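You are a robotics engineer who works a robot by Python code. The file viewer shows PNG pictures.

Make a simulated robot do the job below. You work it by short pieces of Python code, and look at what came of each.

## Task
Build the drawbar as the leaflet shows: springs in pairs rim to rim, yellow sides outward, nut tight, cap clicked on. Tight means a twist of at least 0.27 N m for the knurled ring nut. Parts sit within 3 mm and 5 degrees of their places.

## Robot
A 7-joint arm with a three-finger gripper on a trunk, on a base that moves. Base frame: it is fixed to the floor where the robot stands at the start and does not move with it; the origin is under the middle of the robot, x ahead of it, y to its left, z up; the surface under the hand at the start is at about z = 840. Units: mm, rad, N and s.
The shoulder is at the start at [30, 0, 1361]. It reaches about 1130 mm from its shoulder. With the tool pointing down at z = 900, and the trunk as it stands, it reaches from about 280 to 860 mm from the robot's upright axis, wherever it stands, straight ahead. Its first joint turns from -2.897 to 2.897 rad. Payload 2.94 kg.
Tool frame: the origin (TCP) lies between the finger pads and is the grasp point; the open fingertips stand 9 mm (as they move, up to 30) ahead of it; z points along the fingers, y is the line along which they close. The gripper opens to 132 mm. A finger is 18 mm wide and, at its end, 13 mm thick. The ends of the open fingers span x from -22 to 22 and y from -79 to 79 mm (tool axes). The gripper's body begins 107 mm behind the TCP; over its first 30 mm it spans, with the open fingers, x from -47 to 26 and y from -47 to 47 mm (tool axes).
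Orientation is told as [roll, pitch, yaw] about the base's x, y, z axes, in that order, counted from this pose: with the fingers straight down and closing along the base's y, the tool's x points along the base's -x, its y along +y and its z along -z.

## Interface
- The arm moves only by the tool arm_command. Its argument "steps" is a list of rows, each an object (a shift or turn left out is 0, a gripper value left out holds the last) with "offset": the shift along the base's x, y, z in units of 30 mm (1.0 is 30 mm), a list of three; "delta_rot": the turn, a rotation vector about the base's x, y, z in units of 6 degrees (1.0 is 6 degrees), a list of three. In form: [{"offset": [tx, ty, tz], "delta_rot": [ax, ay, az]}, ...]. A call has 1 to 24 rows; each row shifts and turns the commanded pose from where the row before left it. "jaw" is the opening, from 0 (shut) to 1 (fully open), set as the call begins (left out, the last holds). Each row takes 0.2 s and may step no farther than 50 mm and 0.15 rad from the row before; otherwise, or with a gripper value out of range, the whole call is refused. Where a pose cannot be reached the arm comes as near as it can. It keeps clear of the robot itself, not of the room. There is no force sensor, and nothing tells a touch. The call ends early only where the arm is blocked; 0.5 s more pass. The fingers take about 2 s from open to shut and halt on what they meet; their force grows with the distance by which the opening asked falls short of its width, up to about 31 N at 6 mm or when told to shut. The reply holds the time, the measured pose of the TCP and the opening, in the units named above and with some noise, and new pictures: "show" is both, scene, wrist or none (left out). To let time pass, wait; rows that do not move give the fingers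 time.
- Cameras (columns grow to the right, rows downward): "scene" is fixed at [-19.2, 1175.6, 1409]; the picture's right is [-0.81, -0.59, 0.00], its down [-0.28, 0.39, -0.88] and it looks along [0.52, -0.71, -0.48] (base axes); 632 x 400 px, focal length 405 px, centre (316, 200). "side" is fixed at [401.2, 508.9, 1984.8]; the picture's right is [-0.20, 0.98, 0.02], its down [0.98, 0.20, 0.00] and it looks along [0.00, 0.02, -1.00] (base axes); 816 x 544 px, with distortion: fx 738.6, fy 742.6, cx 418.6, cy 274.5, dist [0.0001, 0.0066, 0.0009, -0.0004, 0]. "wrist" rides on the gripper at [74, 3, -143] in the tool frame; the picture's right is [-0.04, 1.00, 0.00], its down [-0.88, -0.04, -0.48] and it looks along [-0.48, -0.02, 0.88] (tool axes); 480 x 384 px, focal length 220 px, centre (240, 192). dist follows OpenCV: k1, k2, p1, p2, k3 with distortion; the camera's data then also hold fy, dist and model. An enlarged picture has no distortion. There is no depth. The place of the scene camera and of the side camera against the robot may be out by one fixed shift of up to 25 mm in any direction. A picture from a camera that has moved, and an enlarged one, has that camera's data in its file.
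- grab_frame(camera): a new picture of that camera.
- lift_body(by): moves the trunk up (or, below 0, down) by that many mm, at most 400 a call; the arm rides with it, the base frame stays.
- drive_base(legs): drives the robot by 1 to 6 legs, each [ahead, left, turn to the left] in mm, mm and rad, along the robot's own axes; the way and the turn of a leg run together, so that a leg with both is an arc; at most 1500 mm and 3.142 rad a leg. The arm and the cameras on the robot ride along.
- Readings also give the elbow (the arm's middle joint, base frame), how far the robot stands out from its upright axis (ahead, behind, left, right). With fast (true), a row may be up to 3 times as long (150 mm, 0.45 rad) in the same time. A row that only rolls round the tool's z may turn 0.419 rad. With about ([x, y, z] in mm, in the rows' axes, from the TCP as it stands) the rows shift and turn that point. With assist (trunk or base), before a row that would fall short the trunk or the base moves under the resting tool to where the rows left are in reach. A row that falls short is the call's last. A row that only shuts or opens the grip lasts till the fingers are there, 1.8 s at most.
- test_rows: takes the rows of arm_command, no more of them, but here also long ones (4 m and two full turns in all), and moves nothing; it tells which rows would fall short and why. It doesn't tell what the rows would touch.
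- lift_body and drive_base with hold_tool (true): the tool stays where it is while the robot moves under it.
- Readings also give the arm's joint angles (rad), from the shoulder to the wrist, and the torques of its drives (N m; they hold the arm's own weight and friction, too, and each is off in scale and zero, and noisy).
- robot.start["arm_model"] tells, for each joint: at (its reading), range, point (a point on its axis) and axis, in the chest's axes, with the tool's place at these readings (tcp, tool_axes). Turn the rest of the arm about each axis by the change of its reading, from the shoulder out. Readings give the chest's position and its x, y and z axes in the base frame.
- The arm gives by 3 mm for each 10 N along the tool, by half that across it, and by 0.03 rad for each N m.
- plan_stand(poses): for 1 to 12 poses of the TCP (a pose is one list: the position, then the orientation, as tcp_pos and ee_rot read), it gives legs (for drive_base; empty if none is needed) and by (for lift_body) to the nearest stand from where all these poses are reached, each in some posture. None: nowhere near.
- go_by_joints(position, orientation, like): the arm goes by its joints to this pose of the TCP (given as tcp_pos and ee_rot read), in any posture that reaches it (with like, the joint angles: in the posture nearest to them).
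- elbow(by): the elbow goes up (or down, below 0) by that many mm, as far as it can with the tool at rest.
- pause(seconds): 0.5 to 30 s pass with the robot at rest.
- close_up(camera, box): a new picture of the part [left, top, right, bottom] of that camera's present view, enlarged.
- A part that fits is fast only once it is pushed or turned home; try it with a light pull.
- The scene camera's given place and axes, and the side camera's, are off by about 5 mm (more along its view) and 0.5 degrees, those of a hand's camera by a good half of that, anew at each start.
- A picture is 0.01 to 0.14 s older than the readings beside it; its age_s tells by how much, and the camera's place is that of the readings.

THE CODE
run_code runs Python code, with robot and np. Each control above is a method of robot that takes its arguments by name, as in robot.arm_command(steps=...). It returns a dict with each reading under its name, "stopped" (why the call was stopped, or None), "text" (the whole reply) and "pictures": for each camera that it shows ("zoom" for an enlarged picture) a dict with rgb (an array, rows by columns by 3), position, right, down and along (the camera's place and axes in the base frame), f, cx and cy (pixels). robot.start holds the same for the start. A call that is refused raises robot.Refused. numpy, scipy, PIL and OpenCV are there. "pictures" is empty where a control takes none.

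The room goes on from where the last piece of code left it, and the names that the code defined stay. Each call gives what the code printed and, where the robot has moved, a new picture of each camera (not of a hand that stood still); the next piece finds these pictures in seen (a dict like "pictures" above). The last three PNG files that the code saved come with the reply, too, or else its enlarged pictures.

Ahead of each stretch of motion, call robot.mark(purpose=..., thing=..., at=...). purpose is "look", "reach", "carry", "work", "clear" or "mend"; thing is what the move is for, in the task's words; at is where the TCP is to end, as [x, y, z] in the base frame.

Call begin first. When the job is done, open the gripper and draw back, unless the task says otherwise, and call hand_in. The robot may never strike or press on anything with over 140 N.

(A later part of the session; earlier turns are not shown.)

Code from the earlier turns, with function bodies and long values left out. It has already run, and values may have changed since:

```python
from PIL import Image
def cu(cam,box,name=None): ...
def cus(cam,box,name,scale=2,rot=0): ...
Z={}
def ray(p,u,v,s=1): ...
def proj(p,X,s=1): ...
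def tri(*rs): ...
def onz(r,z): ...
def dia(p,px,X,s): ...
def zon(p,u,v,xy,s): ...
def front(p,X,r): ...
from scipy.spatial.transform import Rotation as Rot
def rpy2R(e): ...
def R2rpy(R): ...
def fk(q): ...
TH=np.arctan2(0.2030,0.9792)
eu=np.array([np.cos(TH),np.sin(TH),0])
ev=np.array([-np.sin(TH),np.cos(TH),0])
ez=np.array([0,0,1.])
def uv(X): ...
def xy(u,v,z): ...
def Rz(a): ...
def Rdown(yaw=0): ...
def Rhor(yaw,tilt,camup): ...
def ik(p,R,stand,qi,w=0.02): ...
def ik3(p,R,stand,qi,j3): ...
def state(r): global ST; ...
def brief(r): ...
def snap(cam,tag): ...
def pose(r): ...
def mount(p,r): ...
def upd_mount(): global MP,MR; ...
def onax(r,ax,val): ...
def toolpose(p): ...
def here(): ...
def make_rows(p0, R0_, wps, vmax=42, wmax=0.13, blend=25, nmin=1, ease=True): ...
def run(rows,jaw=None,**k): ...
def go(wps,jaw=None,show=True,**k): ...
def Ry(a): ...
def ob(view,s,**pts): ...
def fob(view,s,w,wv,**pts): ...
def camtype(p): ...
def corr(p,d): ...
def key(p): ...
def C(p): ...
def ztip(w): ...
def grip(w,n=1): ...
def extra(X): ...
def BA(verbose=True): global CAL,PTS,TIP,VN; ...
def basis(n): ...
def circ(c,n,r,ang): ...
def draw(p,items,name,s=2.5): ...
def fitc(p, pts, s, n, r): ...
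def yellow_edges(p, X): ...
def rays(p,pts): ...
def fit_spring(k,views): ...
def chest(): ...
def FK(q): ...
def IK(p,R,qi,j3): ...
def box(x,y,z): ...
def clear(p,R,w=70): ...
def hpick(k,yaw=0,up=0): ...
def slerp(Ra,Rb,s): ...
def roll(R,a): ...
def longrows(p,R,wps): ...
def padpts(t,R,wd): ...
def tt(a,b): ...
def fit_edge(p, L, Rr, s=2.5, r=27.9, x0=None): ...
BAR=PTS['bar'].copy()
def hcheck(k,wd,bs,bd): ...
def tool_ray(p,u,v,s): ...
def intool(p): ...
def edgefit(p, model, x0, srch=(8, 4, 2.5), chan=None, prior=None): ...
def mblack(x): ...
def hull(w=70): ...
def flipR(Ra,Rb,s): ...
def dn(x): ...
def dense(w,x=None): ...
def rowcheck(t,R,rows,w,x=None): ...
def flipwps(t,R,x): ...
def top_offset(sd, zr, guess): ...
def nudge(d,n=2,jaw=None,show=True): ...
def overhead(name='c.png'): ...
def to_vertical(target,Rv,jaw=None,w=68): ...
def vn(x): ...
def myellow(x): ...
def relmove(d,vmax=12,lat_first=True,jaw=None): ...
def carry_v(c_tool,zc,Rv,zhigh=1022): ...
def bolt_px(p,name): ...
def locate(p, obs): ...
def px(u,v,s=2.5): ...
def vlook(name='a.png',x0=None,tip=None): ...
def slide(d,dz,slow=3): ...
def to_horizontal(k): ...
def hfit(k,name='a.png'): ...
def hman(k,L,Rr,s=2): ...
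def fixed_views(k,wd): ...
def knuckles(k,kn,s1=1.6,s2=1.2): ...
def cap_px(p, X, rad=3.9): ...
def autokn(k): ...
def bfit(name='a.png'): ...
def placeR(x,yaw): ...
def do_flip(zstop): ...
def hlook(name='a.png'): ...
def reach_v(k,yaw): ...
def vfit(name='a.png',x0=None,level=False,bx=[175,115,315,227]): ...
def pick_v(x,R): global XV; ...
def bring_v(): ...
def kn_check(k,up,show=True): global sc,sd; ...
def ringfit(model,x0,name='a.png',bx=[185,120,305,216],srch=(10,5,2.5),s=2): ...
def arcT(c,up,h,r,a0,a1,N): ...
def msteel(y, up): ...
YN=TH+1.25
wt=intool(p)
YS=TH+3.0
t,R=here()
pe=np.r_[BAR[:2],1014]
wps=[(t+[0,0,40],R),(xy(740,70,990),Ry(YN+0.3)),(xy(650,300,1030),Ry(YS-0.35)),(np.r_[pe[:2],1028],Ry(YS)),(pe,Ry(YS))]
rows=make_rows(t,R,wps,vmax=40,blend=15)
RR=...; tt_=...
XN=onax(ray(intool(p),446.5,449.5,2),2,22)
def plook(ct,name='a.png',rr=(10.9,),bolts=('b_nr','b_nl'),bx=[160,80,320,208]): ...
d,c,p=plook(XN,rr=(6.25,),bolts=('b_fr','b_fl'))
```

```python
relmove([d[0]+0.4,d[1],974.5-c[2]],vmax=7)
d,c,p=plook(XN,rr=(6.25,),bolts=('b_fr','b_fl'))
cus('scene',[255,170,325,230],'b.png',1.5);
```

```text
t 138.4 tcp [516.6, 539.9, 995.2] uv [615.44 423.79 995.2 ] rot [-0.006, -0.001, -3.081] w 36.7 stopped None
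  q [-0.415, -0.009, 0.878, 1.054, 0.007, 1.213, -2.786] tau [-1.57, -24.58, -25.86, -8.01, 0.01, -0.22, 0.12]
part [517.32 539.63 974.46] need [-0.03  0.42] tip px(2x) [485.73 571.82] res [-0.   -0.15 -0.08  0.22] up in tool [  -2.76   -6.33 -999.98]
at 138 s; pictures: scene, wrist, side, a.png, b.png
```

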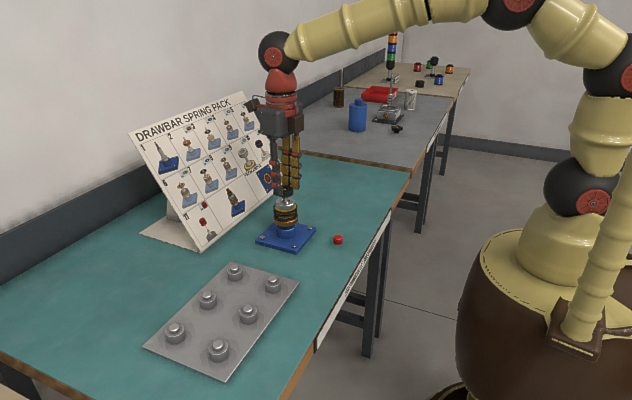

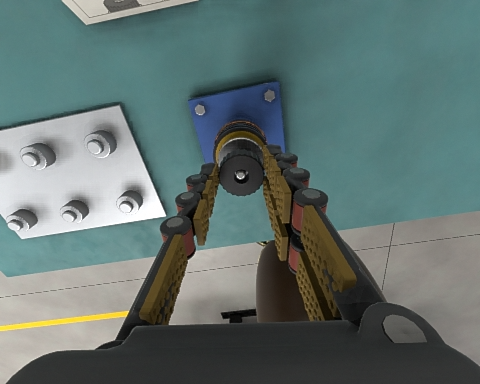

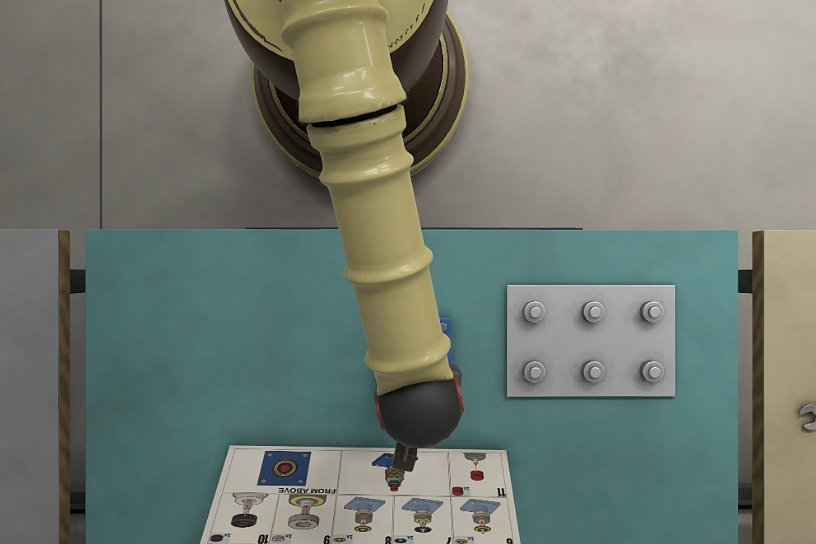

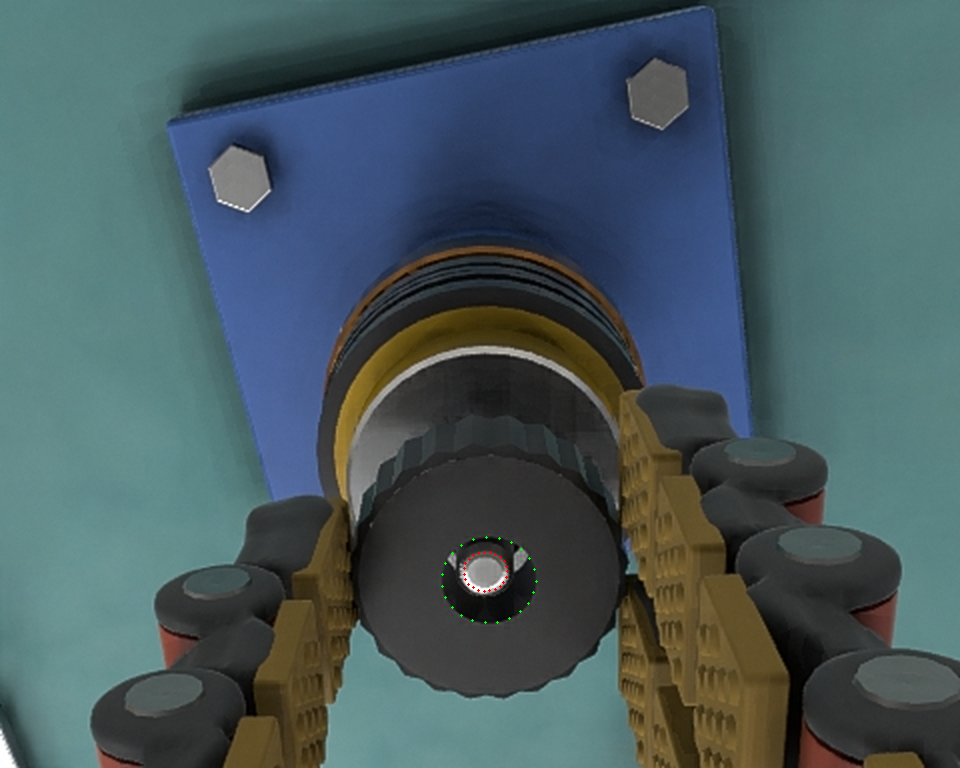

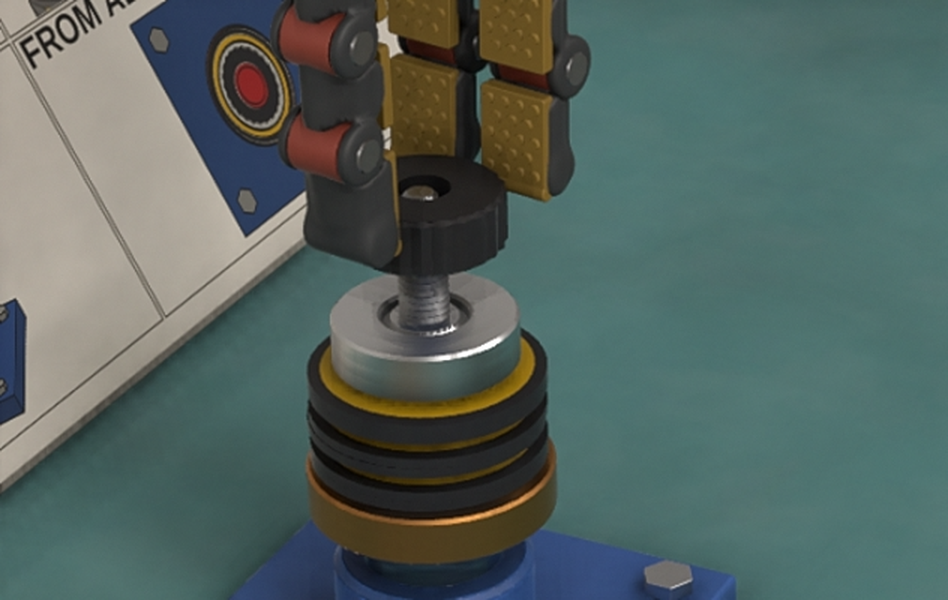

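```python
zc=c[2]
nudge([0,0.45,-8],4);zc-=8
d,c,p=plook(XN,None,bolts=('b_fr','b_fl'));print('commanded',zc,'lag',c[2]-zc)
while c[2]-zc<1.3 and zc>956:
    nudge([0,0,-4],2);zc-=4
    d,c,p=plook(XN,None,bolts=('b_fr','b_fl'));print('commanded',zc,'lag',c[2]-zc)
d,c,p=plook(XN,rr=(6.25,),bolts=('b_fr','b_fl'))
cus('scene',[255,175,325,235],'b.png',1.5);
```

```text
t 139.4 tcp [518.6, 540.0, 987.6] uv [617.42 423.48 987.6 ] rot [-0.006, 0.0, -3.079] w 36.7 stopped None
  q [-0.415, -0.009, 0.887, 1.063, 0.007, 1.194, -2.784] tau [-2.45, -24.73, -25.44, -7.32, -0.12, 0.36, 0.2]
part [517.17 539.98 966.38] need [0.12 0.07] tip px(2x) [488.59 596.45] res [ 0.06  0.17 -0.08 -0.2 ] up in tool [   2.29   -4.49 -999.99]
commanded 966.464707162021 lag -0.08778408053524345
t 140.1 tcp [518.5, 539.7, 985.2] uv [617.26 423.21 985.2 ] rot [-0.006, 0.0, -3.079] w 36.7 stopped None
  q [-0.415, -0.019, 0.916, 1.04, 0.007, 1.196, -2.784] tau [-1.86, -22.09, -24.19, -5.93, -0.25, 0.58, 0.14]
part [517.68 540.29 963.52] need [-0.39 -0.24] tip px(2x) [490.89 609.75] res [ 0.03  0.14 -0.06 -0.11] up in tool [   1.49   -5.25 -999.99]
commanded 962.464707162021 lag 1.0548457285109407
t 140.7 tcp [518.4, 539.6, 985.2] uv [617.14 423.13 985.2 ] rot [-0.006, 0.002, -3.079] w 36.7 stopped None
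  q [-0.415, -0.017, 0.916, 1.04, 0.005, 1.194, -2.784] tau [-1.17, -18.94, -19.85, -4.15, -0.01, 0.58, 0.1]
part [517.83 540.11 963.51] need [-0.54 -0.06] tip px(2x) [489.47 610.66] res [ 0.01  0.33 -0.01 -0.34] up in tool [   3.21   -6.2  -999.98]
commanded 958.464707162021 lag 5.044067653039178
part [517.81 540.13 963.4 ] need [-0.52 -0.08] tip px(2x) [489.64 610.91] res [-0.01  0.35  0.01 -0.37] up in tool [   3.21   -6.2  -999.98]
at 141 s; pictures: scene, wrist, side, a.png, b.png
```

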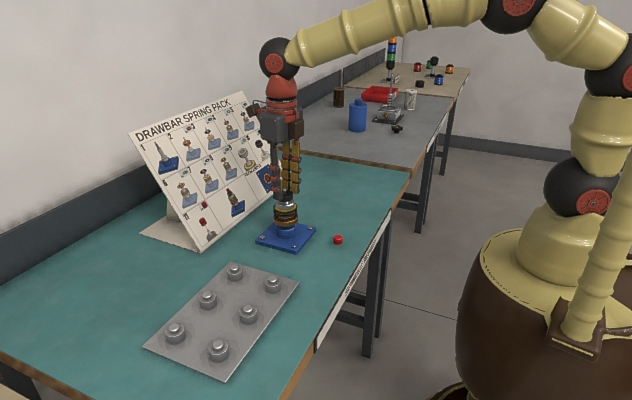

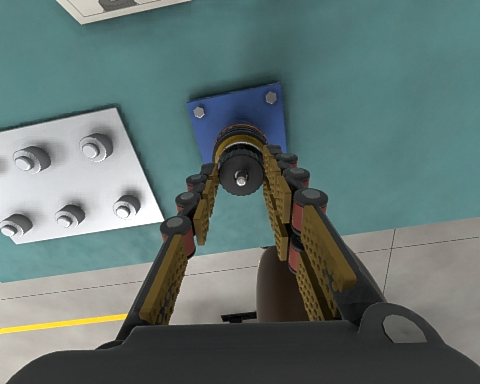

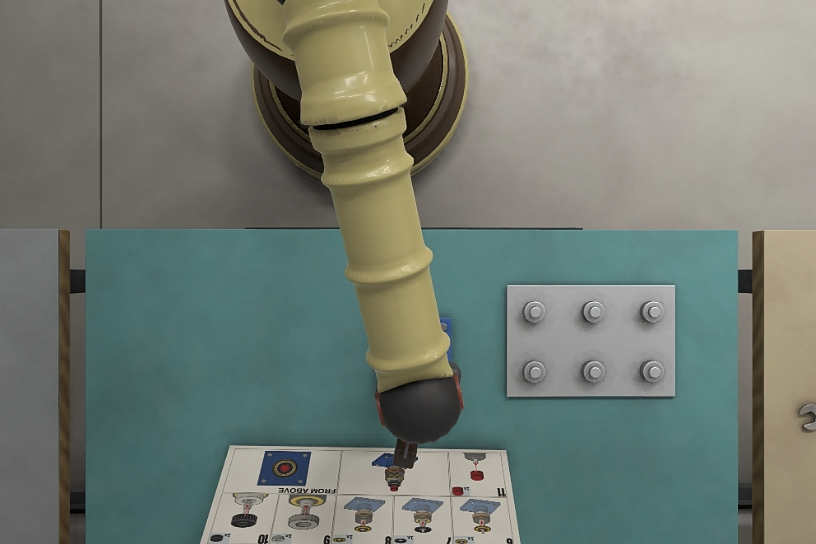

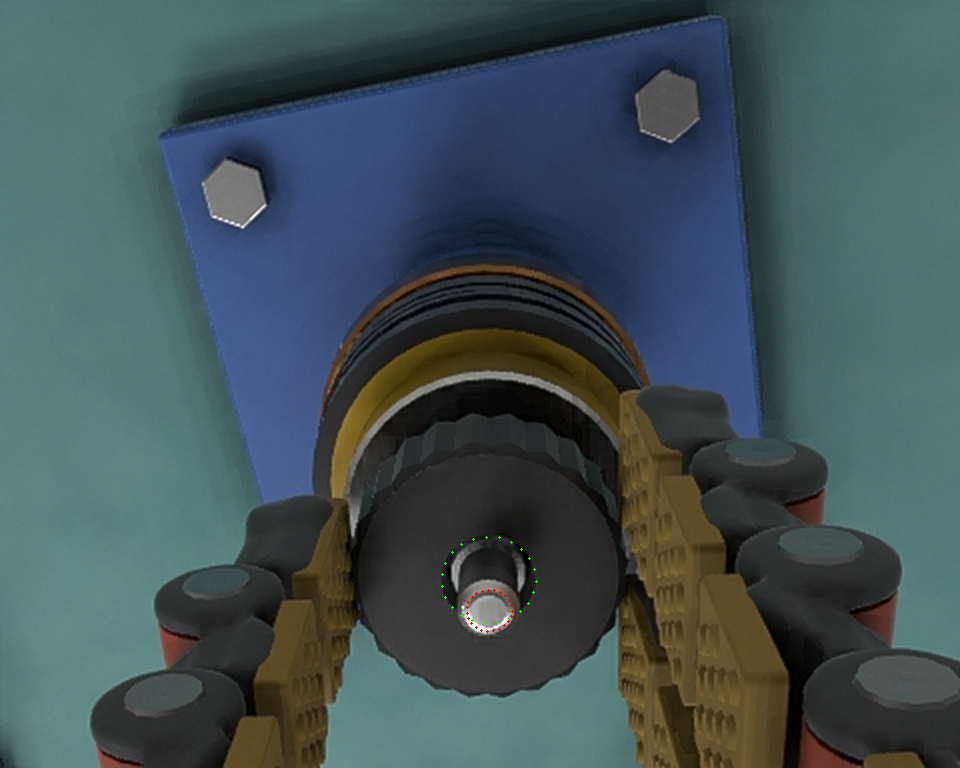

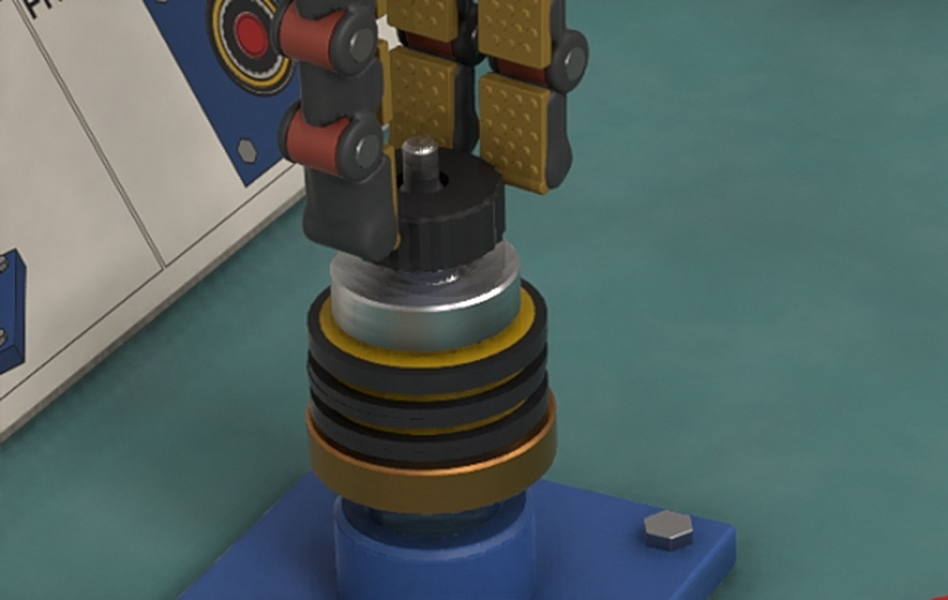

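```python
robot.mark(purpose='work',thing='knurled ring nut',at=[517,540,975])
def turn(a,dz=0,step=0.3,jaw=None):
    # a>0: clockwise seen from above
    if dz: step=min(step,0.148)
    n=int(np.ceil(abs(a)/step))
    r=run([{'offset':[0,0,dz/n/30],'delta_rot':[0,0,-a/n/np.radians(6)]}]*n,jaw);brief(r);return r
def visible_bolts():
    t,R=here();out=[]
    for k in('b_nr','b_nl','b_fr','b_fl'):
        q=R.T@(PTS[k]-t)
        if q[0]>20: out.append(k)
    return out
try: turn(3.0,step=0.3)
except robot.Refused as e:
    print('refused',e);turn(3.0,step=0.148)
d,c,p=plook(XN,rr=(6.25,),bolts=visible_bolts());print('lag',c[2]-zc)
cus('scene',[255,175,325,235],'b.png',1.5);
```

```text
t 143.1 tcp [516.0, 539.5, 984.1] uv [614.77 423.52 984.1 ] rot [-0.008, 0.003, 0.212] w 36.7 stopped None
  q [-0.421, 0.017, 0.85, 1.089, -0.005, 1.185, 0.218] tau [-0.41, -19.98, -21.75, -6.44, -0.32, -2.12, 0.08]
part [516.66 540.24 963.  ] need [ 0.63 -0.18] tip px(2x) [486.7  612.89] res [-0.31 -0.39  0.26  0.37] up in tool [   2.54   -7.35 -999.97]
lag 4.534192389738678
at 143 s; pictures: scene, wrist, side, a.png, b.png
```

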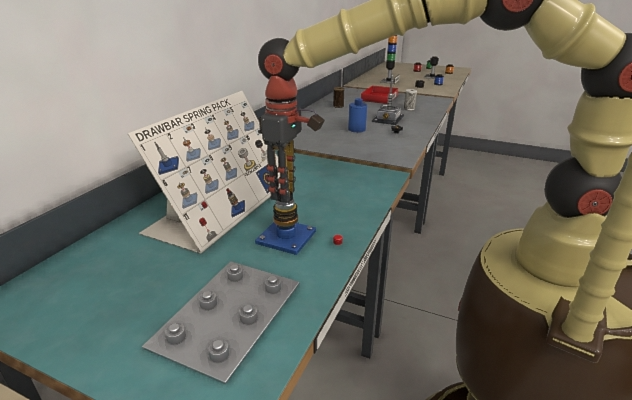

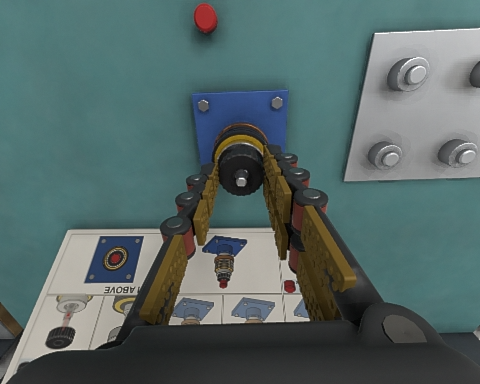

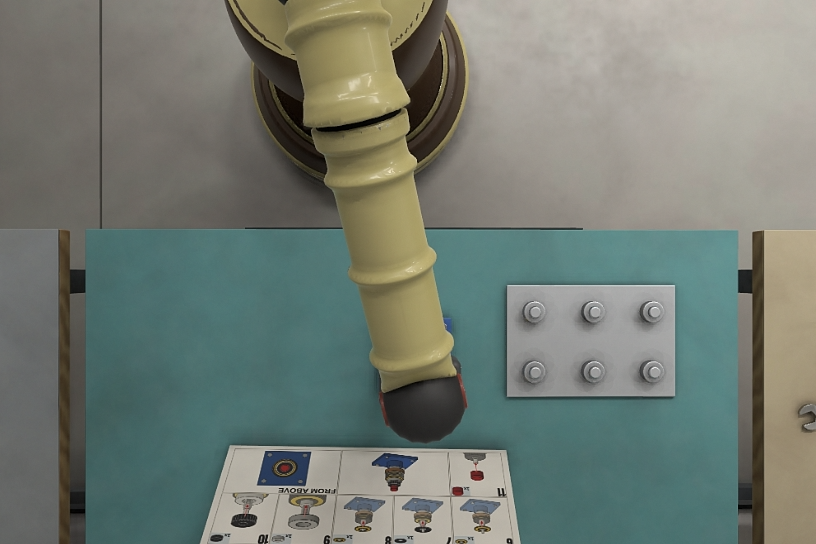

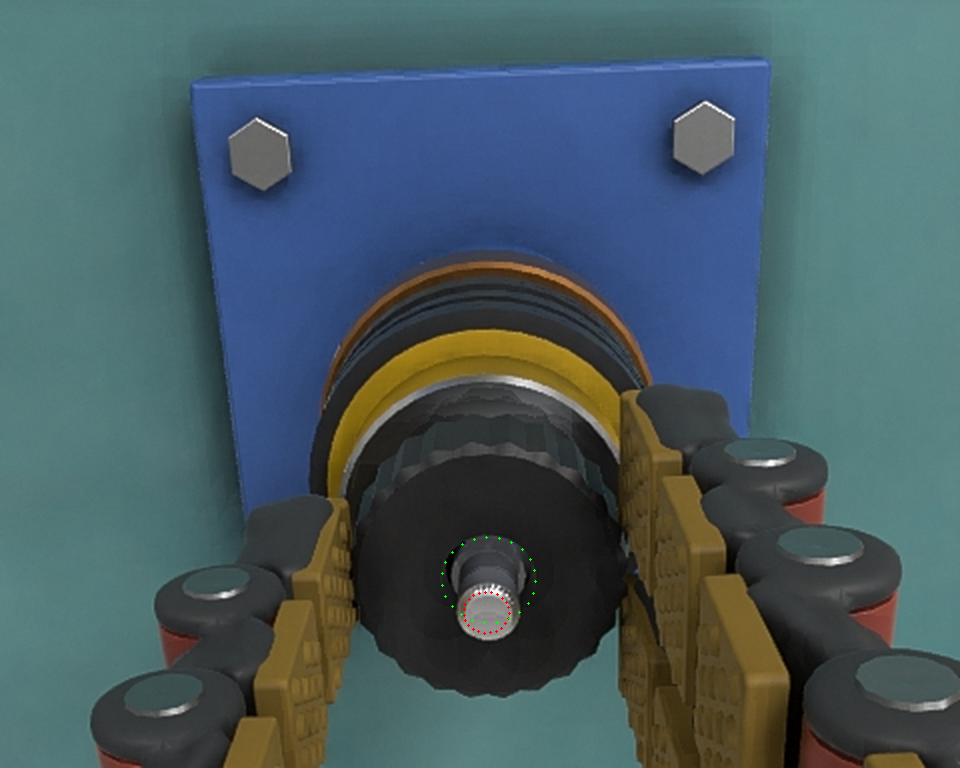

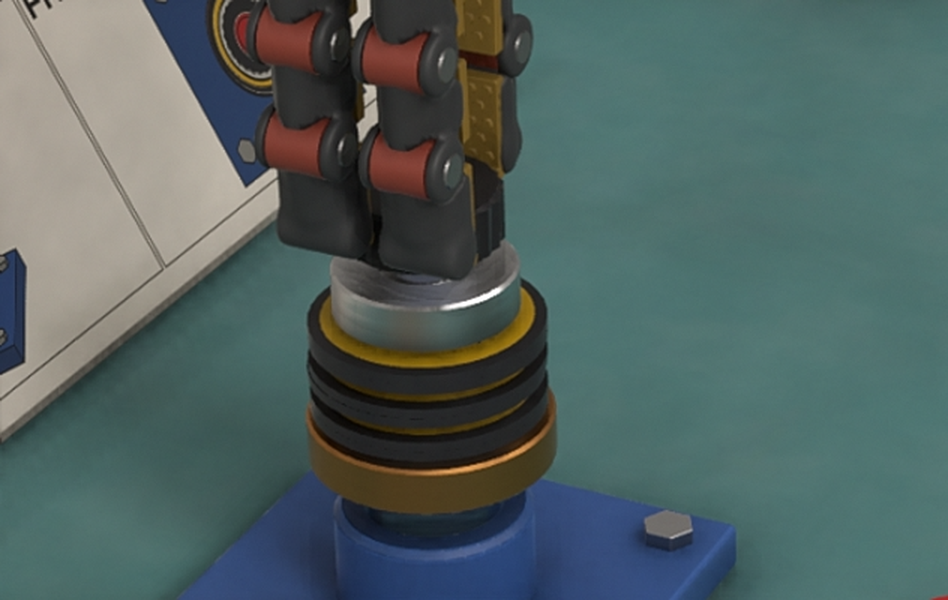

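```python
def stroke(a,dz0=0,dz1=0,step=0.36,jaw=None,lat=(0,0)):
    s=np.sign(a);e=0.14*s;m=a-2*e;n=int(np.ceil(abs(m)/step));k=-1/np.radians(6)
    rows=[{'offset':[lat[0]/30,lat[1]/30,dz0/30],'delta_rot':[0,0,e*k]}]+[{'delta_rot':[0,0,m/n*k]}]*n+[{'offset':[0,0,dz1/30],'delta_rot':[0,0,e*k]}]
    r=run(rows,jaw);brief(r);return r
stroke(2.86-ST['joint angles'][6],1.0,1.5);zc+=2.5
d,c,p=plook(XN,rr=(6.25,),bolts=visible_bolts());print('lag',c[2]-zc)
```

```text
t 145.3 tcp [519.5, 540.1, 983.5] uv [618.32 423.4  983.5 ] rot [-0.011, 0.001, -2.432] w 36.3 stopped None
  q [-0.414, 0.035, 0.803, 1.133, 0.012, 1.169, 2.847] tau [0.38, -24.48, -23.33, -5.78, -0.76, 0.92, 0.08]
part [517.56 540.2  962.17] need [-0.28 -0.15] tip px(2x) [488.28 613.85] res [-0.09  0.02 -1.09  0.29] up in tool [   0.68  -11.59 -999.93]
lag 1.200923504072307
at 145 s; pictures: scene, wrist, side, a.png
```

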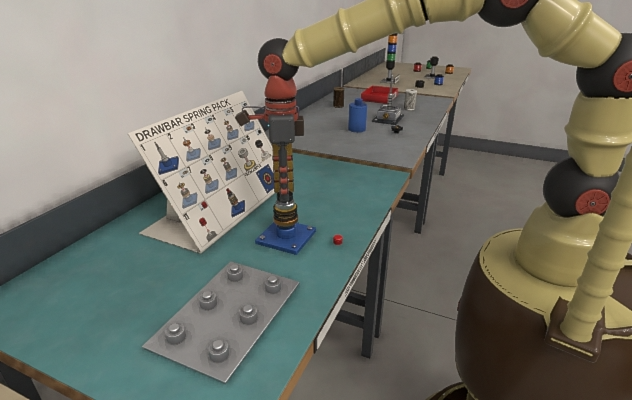

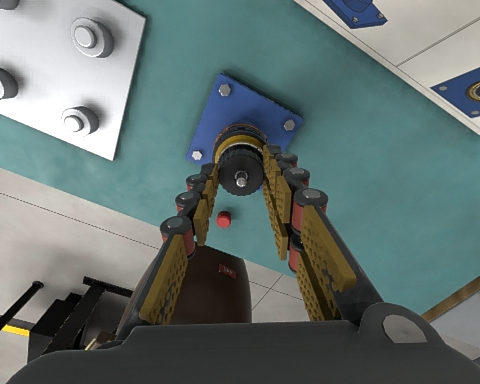

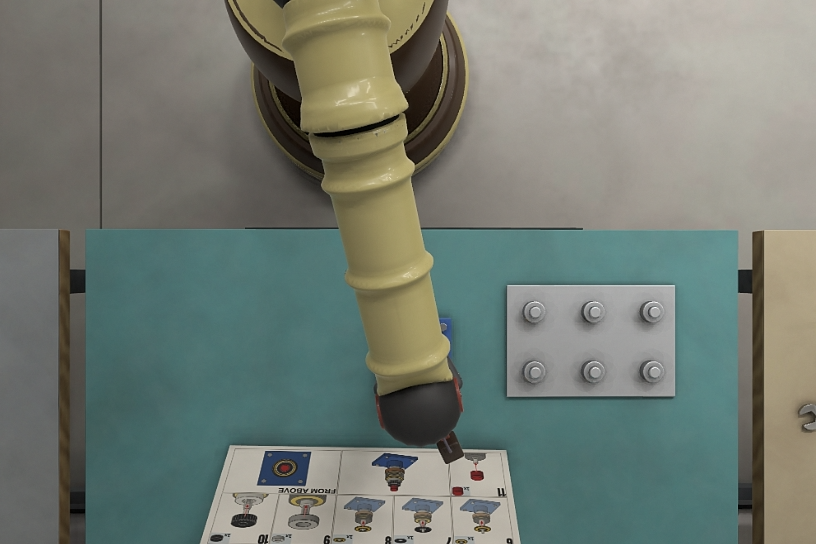

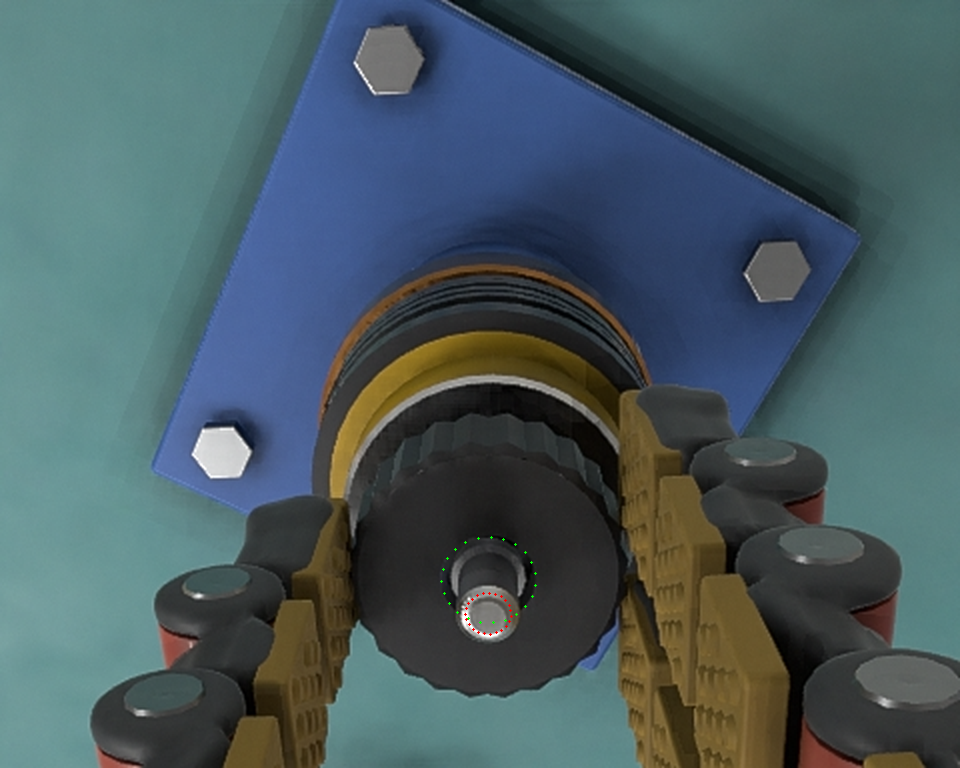

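```python
def windback(level=0.0,lat=(0,0,0)):
    a=-(ST['joint angles'][6]+2.84);e=-0.14;m=a-2*e;n=int(np.ceil(abs(m)/0.41));k=-1/np.radians(6)
    yaw=ST['ee_rot'][2];lv=np.array([np.cos(yaw),np.sin(yaw),0])*level/np.radians(6)
    rows=[{'offset':[0,0,0]},{'offset':(np.array(lat)/30).tolist(),'delta_rot':(lv+[0,0,e*k]).tolist()}]+[{'delta_rot':[0,0,m/n*k]}]*n+[{'delta_rot':[0,0,e*k]}]
    r=run(rows,47);brief(r);return r
windback(0.006)
XC=np.array([-0.1,0.25,22])
d,c,p=plook(XC,rr=(6.25,),bolts=visible_bolts())
cus('scene',[255,175,325,235],'b.png',1.5);
```

```text
t 149.7 tcp [518.6, 539.7, 982.6] uv [617.36 423.19 982.6 ] rot [0.002, -0.003, -3.034] w 46.7 stopped None
  q [-0.417, 0.075, 0.714, 1.204, 0.0, 1.147, -2.827] tau [-1.24, -24.21, -24.26, -7.19, 0.03, -0.26, 0.01]
part [516.55 539.35 961.2 ] need [0.74 0.71] tip px(2x) [484.4  608.31] res [ 0.14  0.08 -0.15 -0.02] up in tool [  -2.05    3.6  -999.99]
at 150 s; pictures: scene, wrist, side, a.png, b.png
```

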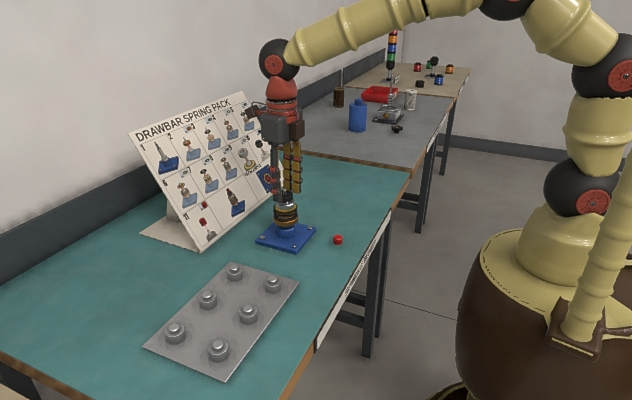

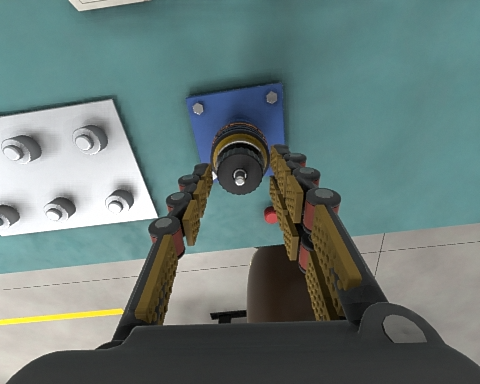

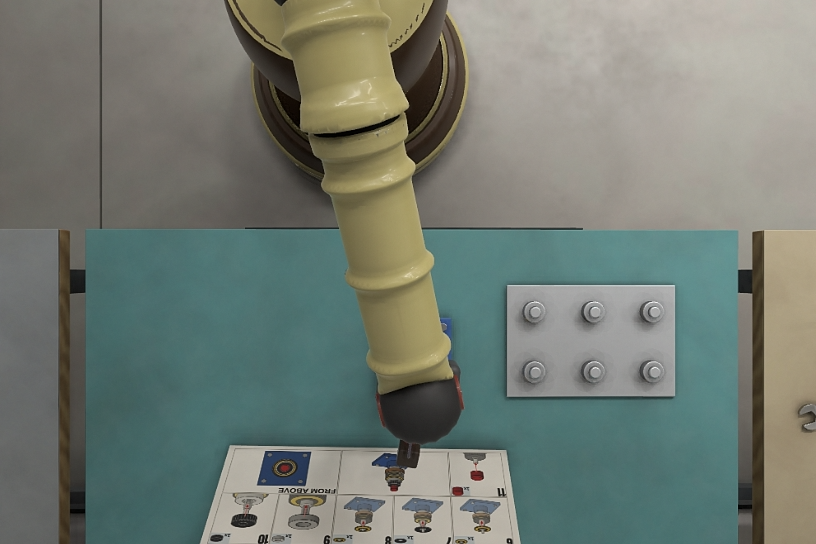

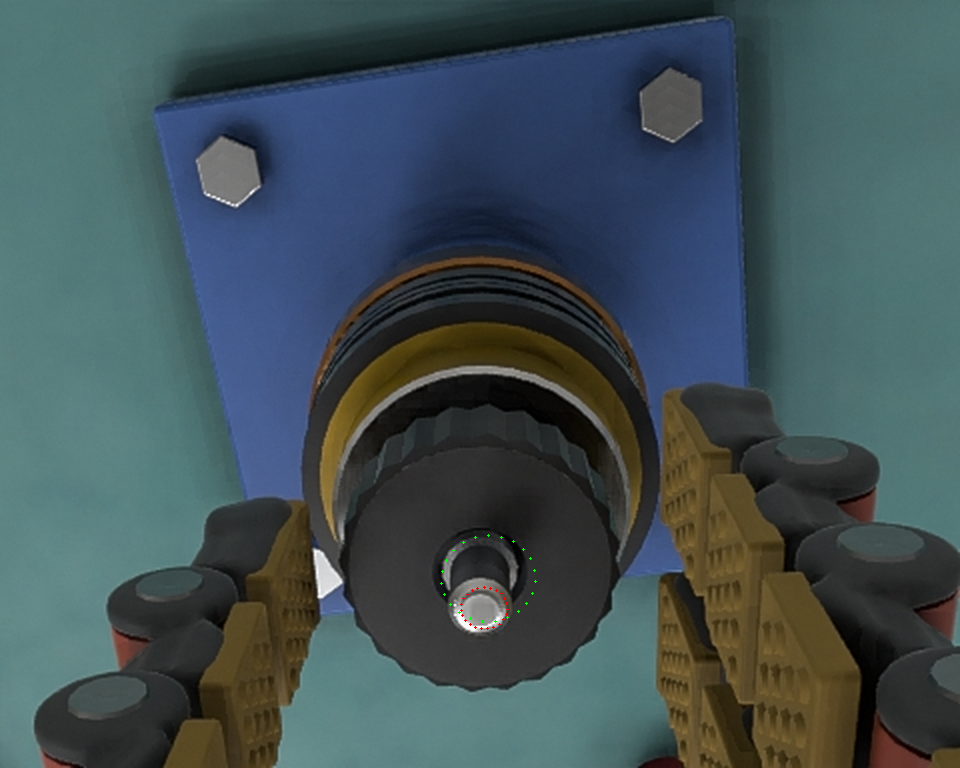

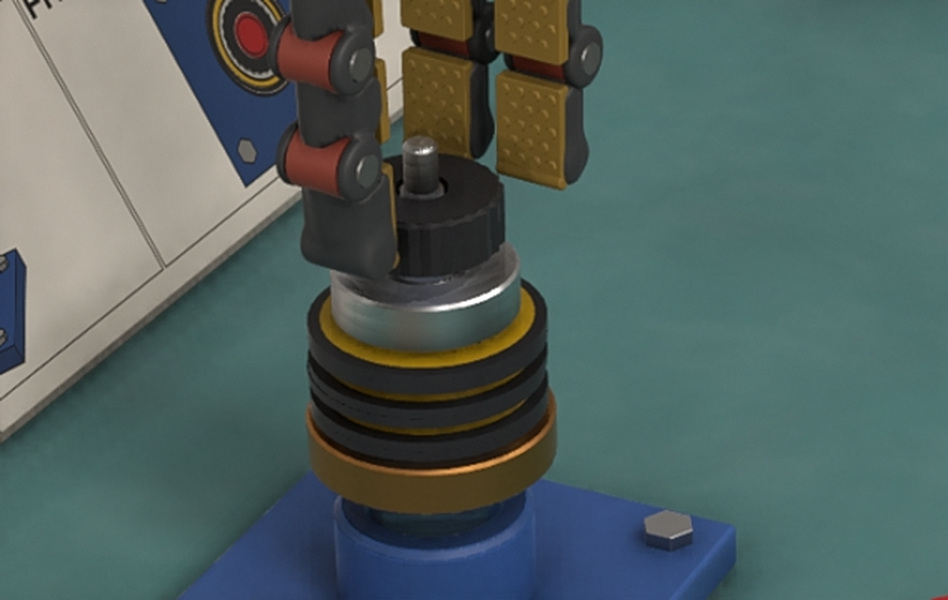

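```python
def gripstroke(a,lat=(0,0),feed=-1.6):
    e=0.14;m=a-2*e;n=int(np.ceil(abs(m)/0.36));k=-1/np.radians(6)
    rows=[{'offset':[lat[0]/30,lat[1]/30,0]},{'offset':[0,0,0]}]
    run(rows,27)
    assert 35<ST['gripper_width']<38.5,ST['gripper_width']
    rows=[{'offset':[0,0,feed*0.6/30],'delta_rot':[0,0,e*k]}]+[{'delta_rot':[0,0,m/n*k]}]*n+[{'offset':[0,0,feed*0.4/30],'delta_rot':[0,0,e*k]}]
    q7=ST['joint angles'][6];r=run(rows);brief(r);print('  turned',round(r['joint angles'][6]-q7,3),'of',round(a,3));return r
gripstroke(5.66,(0.8,1.0))
d,c,p=plook(XC,None,bolts=visible_bolts())
windback()
d,c,p=plook(XC,None,bolts=visible_bolts())
gripstroke(5.66,0.7*d[:2] if np.linalg.norm(d)>0.6 else (0,0))
d,c,p=plook(XC,rr=(6.25,),bolts=visible_bolts())
cus('scene',[255,175,325,235],'b.png',1.5);
```

```text
t 154.3 tcp [518.4, 540.8, 980.4] uv [617.39 424.31 980.4 ] rot [-0.003, -0.008, -2.41] w 36.7 stopped None
  q [-0.417, 0.113, 0.646, 1.253, 0.002, 1.133, 2.833] tau [-0.03, -25.3, -24.67, -7.71, -0.59, -0.89, 0.07]
  turned 5.657 of 5.66
part [517.44 540.09 958.09] need [-0.16 -0.04] tip px(2x) [488.66 626.53] res [-0.05 -0.   -0.56 -0.05] up in tool [  -6.71   -3.19 -999.97]
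t 158.5 tcp [518.7, 541.1, 980.7] uv [617.74 424.54 980.7 ] rot [0.005, -0.003, -3.019] w 47.2 stopped None
  q [-0.421, 0.136, 0.592, 1.295, -0.003, 1.117, -2.838] tau [-2.15, -25.47, -23.68, -6.92, -0.02, -0.26, 0.08]
part [518.24 540.56 958.1 ] need [-0.95 -0.51] tip px(2x) [493.29 632.15] res [-0.29 -1.91  0.25  1.96] up in tool [  -3.76    3.52 -999.99]
t 163.5 tcp [517.6, 540.3, 978.9] uv [616.5  423.98 978.9 ] rot [-0.005, -0.008, -2.397] w 36.9 stopped None
  q [-0.417, 0.159, 0.552, 1.325, 0.003, 1.11, 2.819] tau [-0.45, -23.76, -23.09, -6.56, -0.97, -1.04, 0.03]
  turned 5.657 of 5.66
part [516.81 540.24 957.38] need [ 0.48 -0.19] tip px(2x) [492.9  626.38] res [-0.03  0.03 -0.41  0.34] up in tool [  -7.59   -3.88 -999.96]
at 163 s; pictures: scene, wrist, side, a.png, b.png
```

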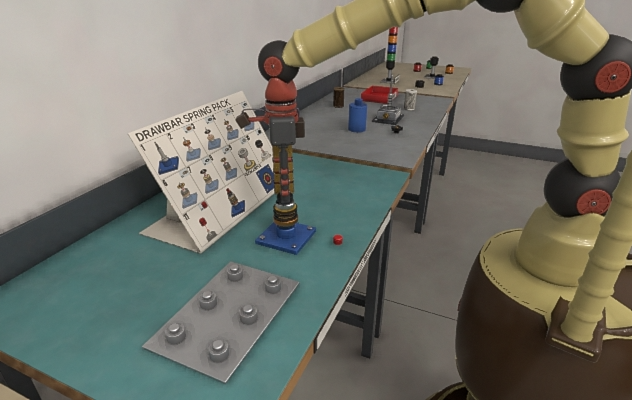

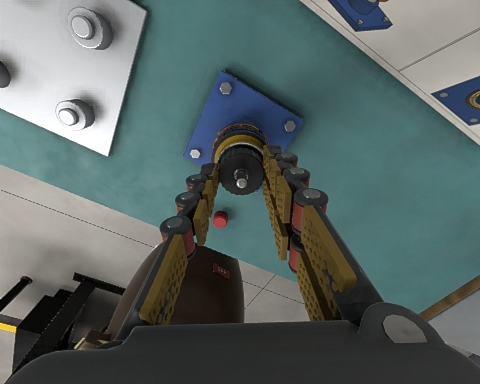

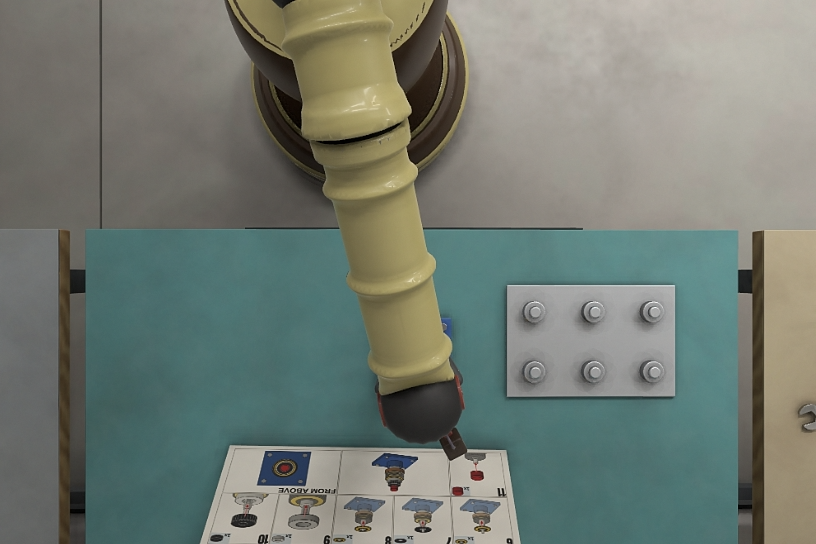

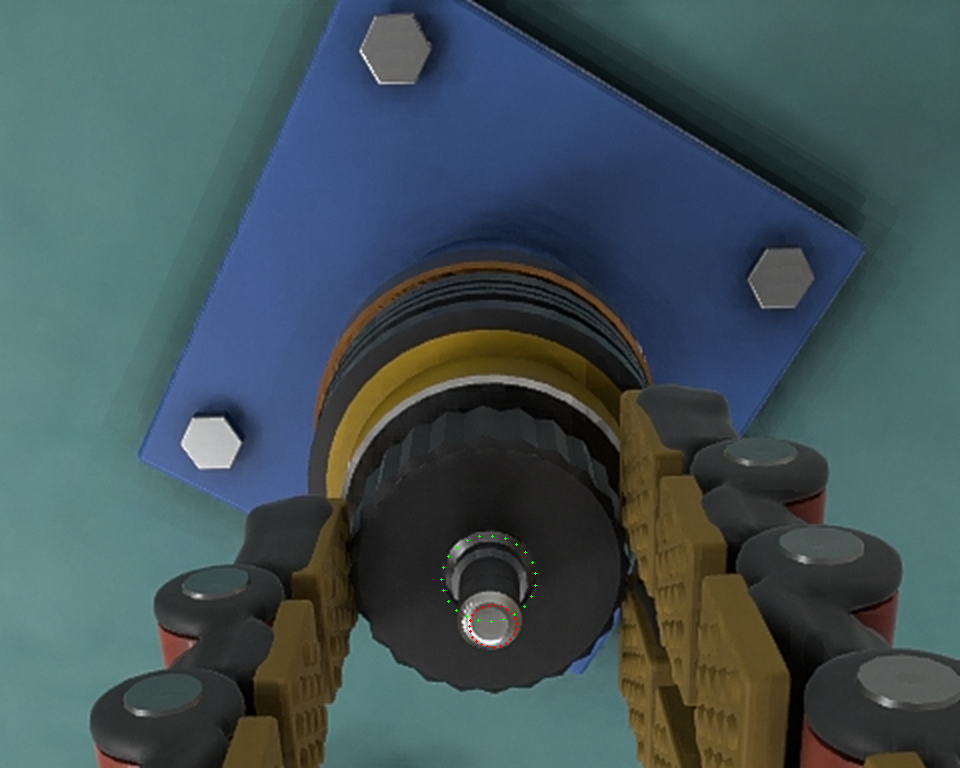

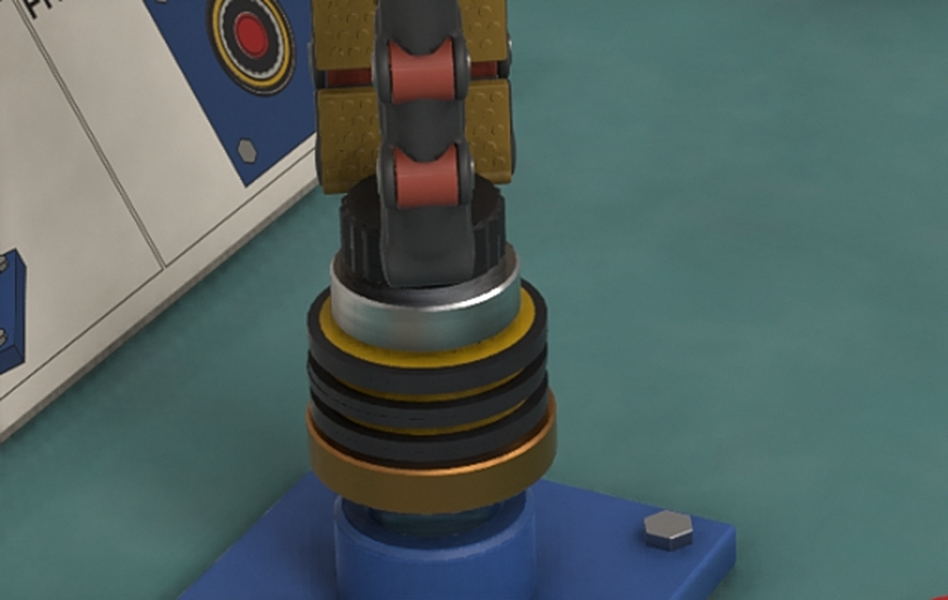

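```python
def safe_look():
    return plook(XC,None,bolts=visible_bolts())
for i in range(2):
    windback()
    d,c,p=safe_look()
    gripstroke(5.66,0.5*d[:2] if np.linalg.norm(d)>0.8 else (0,0),feed=-1.4)
    d,c,p=safe_look()
    if ST['joint torques'][6]>0.35 or ST['joint torques'][6]<-0.15: print('torque!');break
else: windback()
d,c,p=plook(XC,rr=(6.25,),bolts=visible_bolts())
Z['sc_n']=cus('scene',[262,183,312,223],'b.png',2);
```

```text
t 167.9 tcp [516.8, 538.1, 979.6] uv [615.27 421.99 979.6 ] rot [0.003, -0.003, -3.024] w 47.3 stopped None
  q [-0.419, 0.147, 0.564, 1.325, -0.003, 1.105, -2.834] tau [-2.41, -24.19, -23.49, -6.6, 0.02, -0.24, 0.07]
part [516.63 539.2  958.22] need [0.65 0.85] tip px(2x) [483.54 619.29] res [-0.05  0.03  0.01 -0.01] up in tool [  -1.63    4.03 -999.99]
t 173.1 tcp [517.9, 540.6, 976.8] uv [616.86 424.21 976.8 ] rot [-0.006, -0.005, -2.405] w 37.0 stopped None
  q [-0.417, 0.169, 0.529, 1.346, 0.003, 1.098, 2.826] tau [0.7, -26.1, -25.01, -8.11, -0.66, -0.89, 0.01]
  turned 5.659 of 5.66
part [517.06 540.39 955.45] need [ 0.22 -0.34] tip px(2x) [492.55 635.49] res [-0.03  0.08 -0.32  0.92] up in tool [  -5.08   -4.04 -999.98]
t 177.5 tcp [518.8, 539.9, 977.6] uv [617.6  423.34 977.6 ] rot [0.003, -0.005, -3.017] w 47.1 stopped None
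  q [-0.419, 0.171, 0.527, 1.347, -0.002, 1.098, -2.84] tau [-1.65, -25.35, -23.33, -7.3, -0.03, -0.19, 0.06]
part [517.77 540.75 955.89] need [-0.48 -0.7 ] tip px(2x) [495.54 637.32] res [-0.04 -0.16  0.02  0.15] up in tool [  -5.64    3.73 -999.98]
t 182.7 tcp [516.7, 539.6, 977.7] uv [615.48 423.48 977.7 ] rot [-0.004, -0.001, -2.384] w 37.0 stopped None
  q [-0.417, 0.168, 0.529, 1.351, 0.005, 1.094, 2.806] tau [-2.3, -24.6, -23.66, -7.37, 0.04, -0.53, 0.22]
  turned 5.647 of 5.66
part [516.56 539.87 954.76] need [0.73 0.18] tip px(2x) [492.02 632.5 ] res [-0.07  0.04 -0.87  0.45] up in tool [  -2.61   -4.41 -999.99]
t 187.0 tcp [517.4, 539.7, 976.0] uv [616.18 423.43 976.  ] rot [0.002, -0.003, -3.027] w 47.1 stopped None
  q [-0.419, 0.183, 0.501, 1.368, 0.0, 1.089, -2.834] tau [-2.66, -25.19, -23.87, -7.24, -0.05, -0.23, 0.16]
part [517.01 540.17 955.  ] need [ 0.27 -0.12] tip px(2x) [490.99 634.54] res [ 0.16  0.4  -0.18 -0.34] up in tool [   -3.05     0.48 -1000.  ]
at 187 s; pictures: scene, wrist, side, a.png, b.png
```

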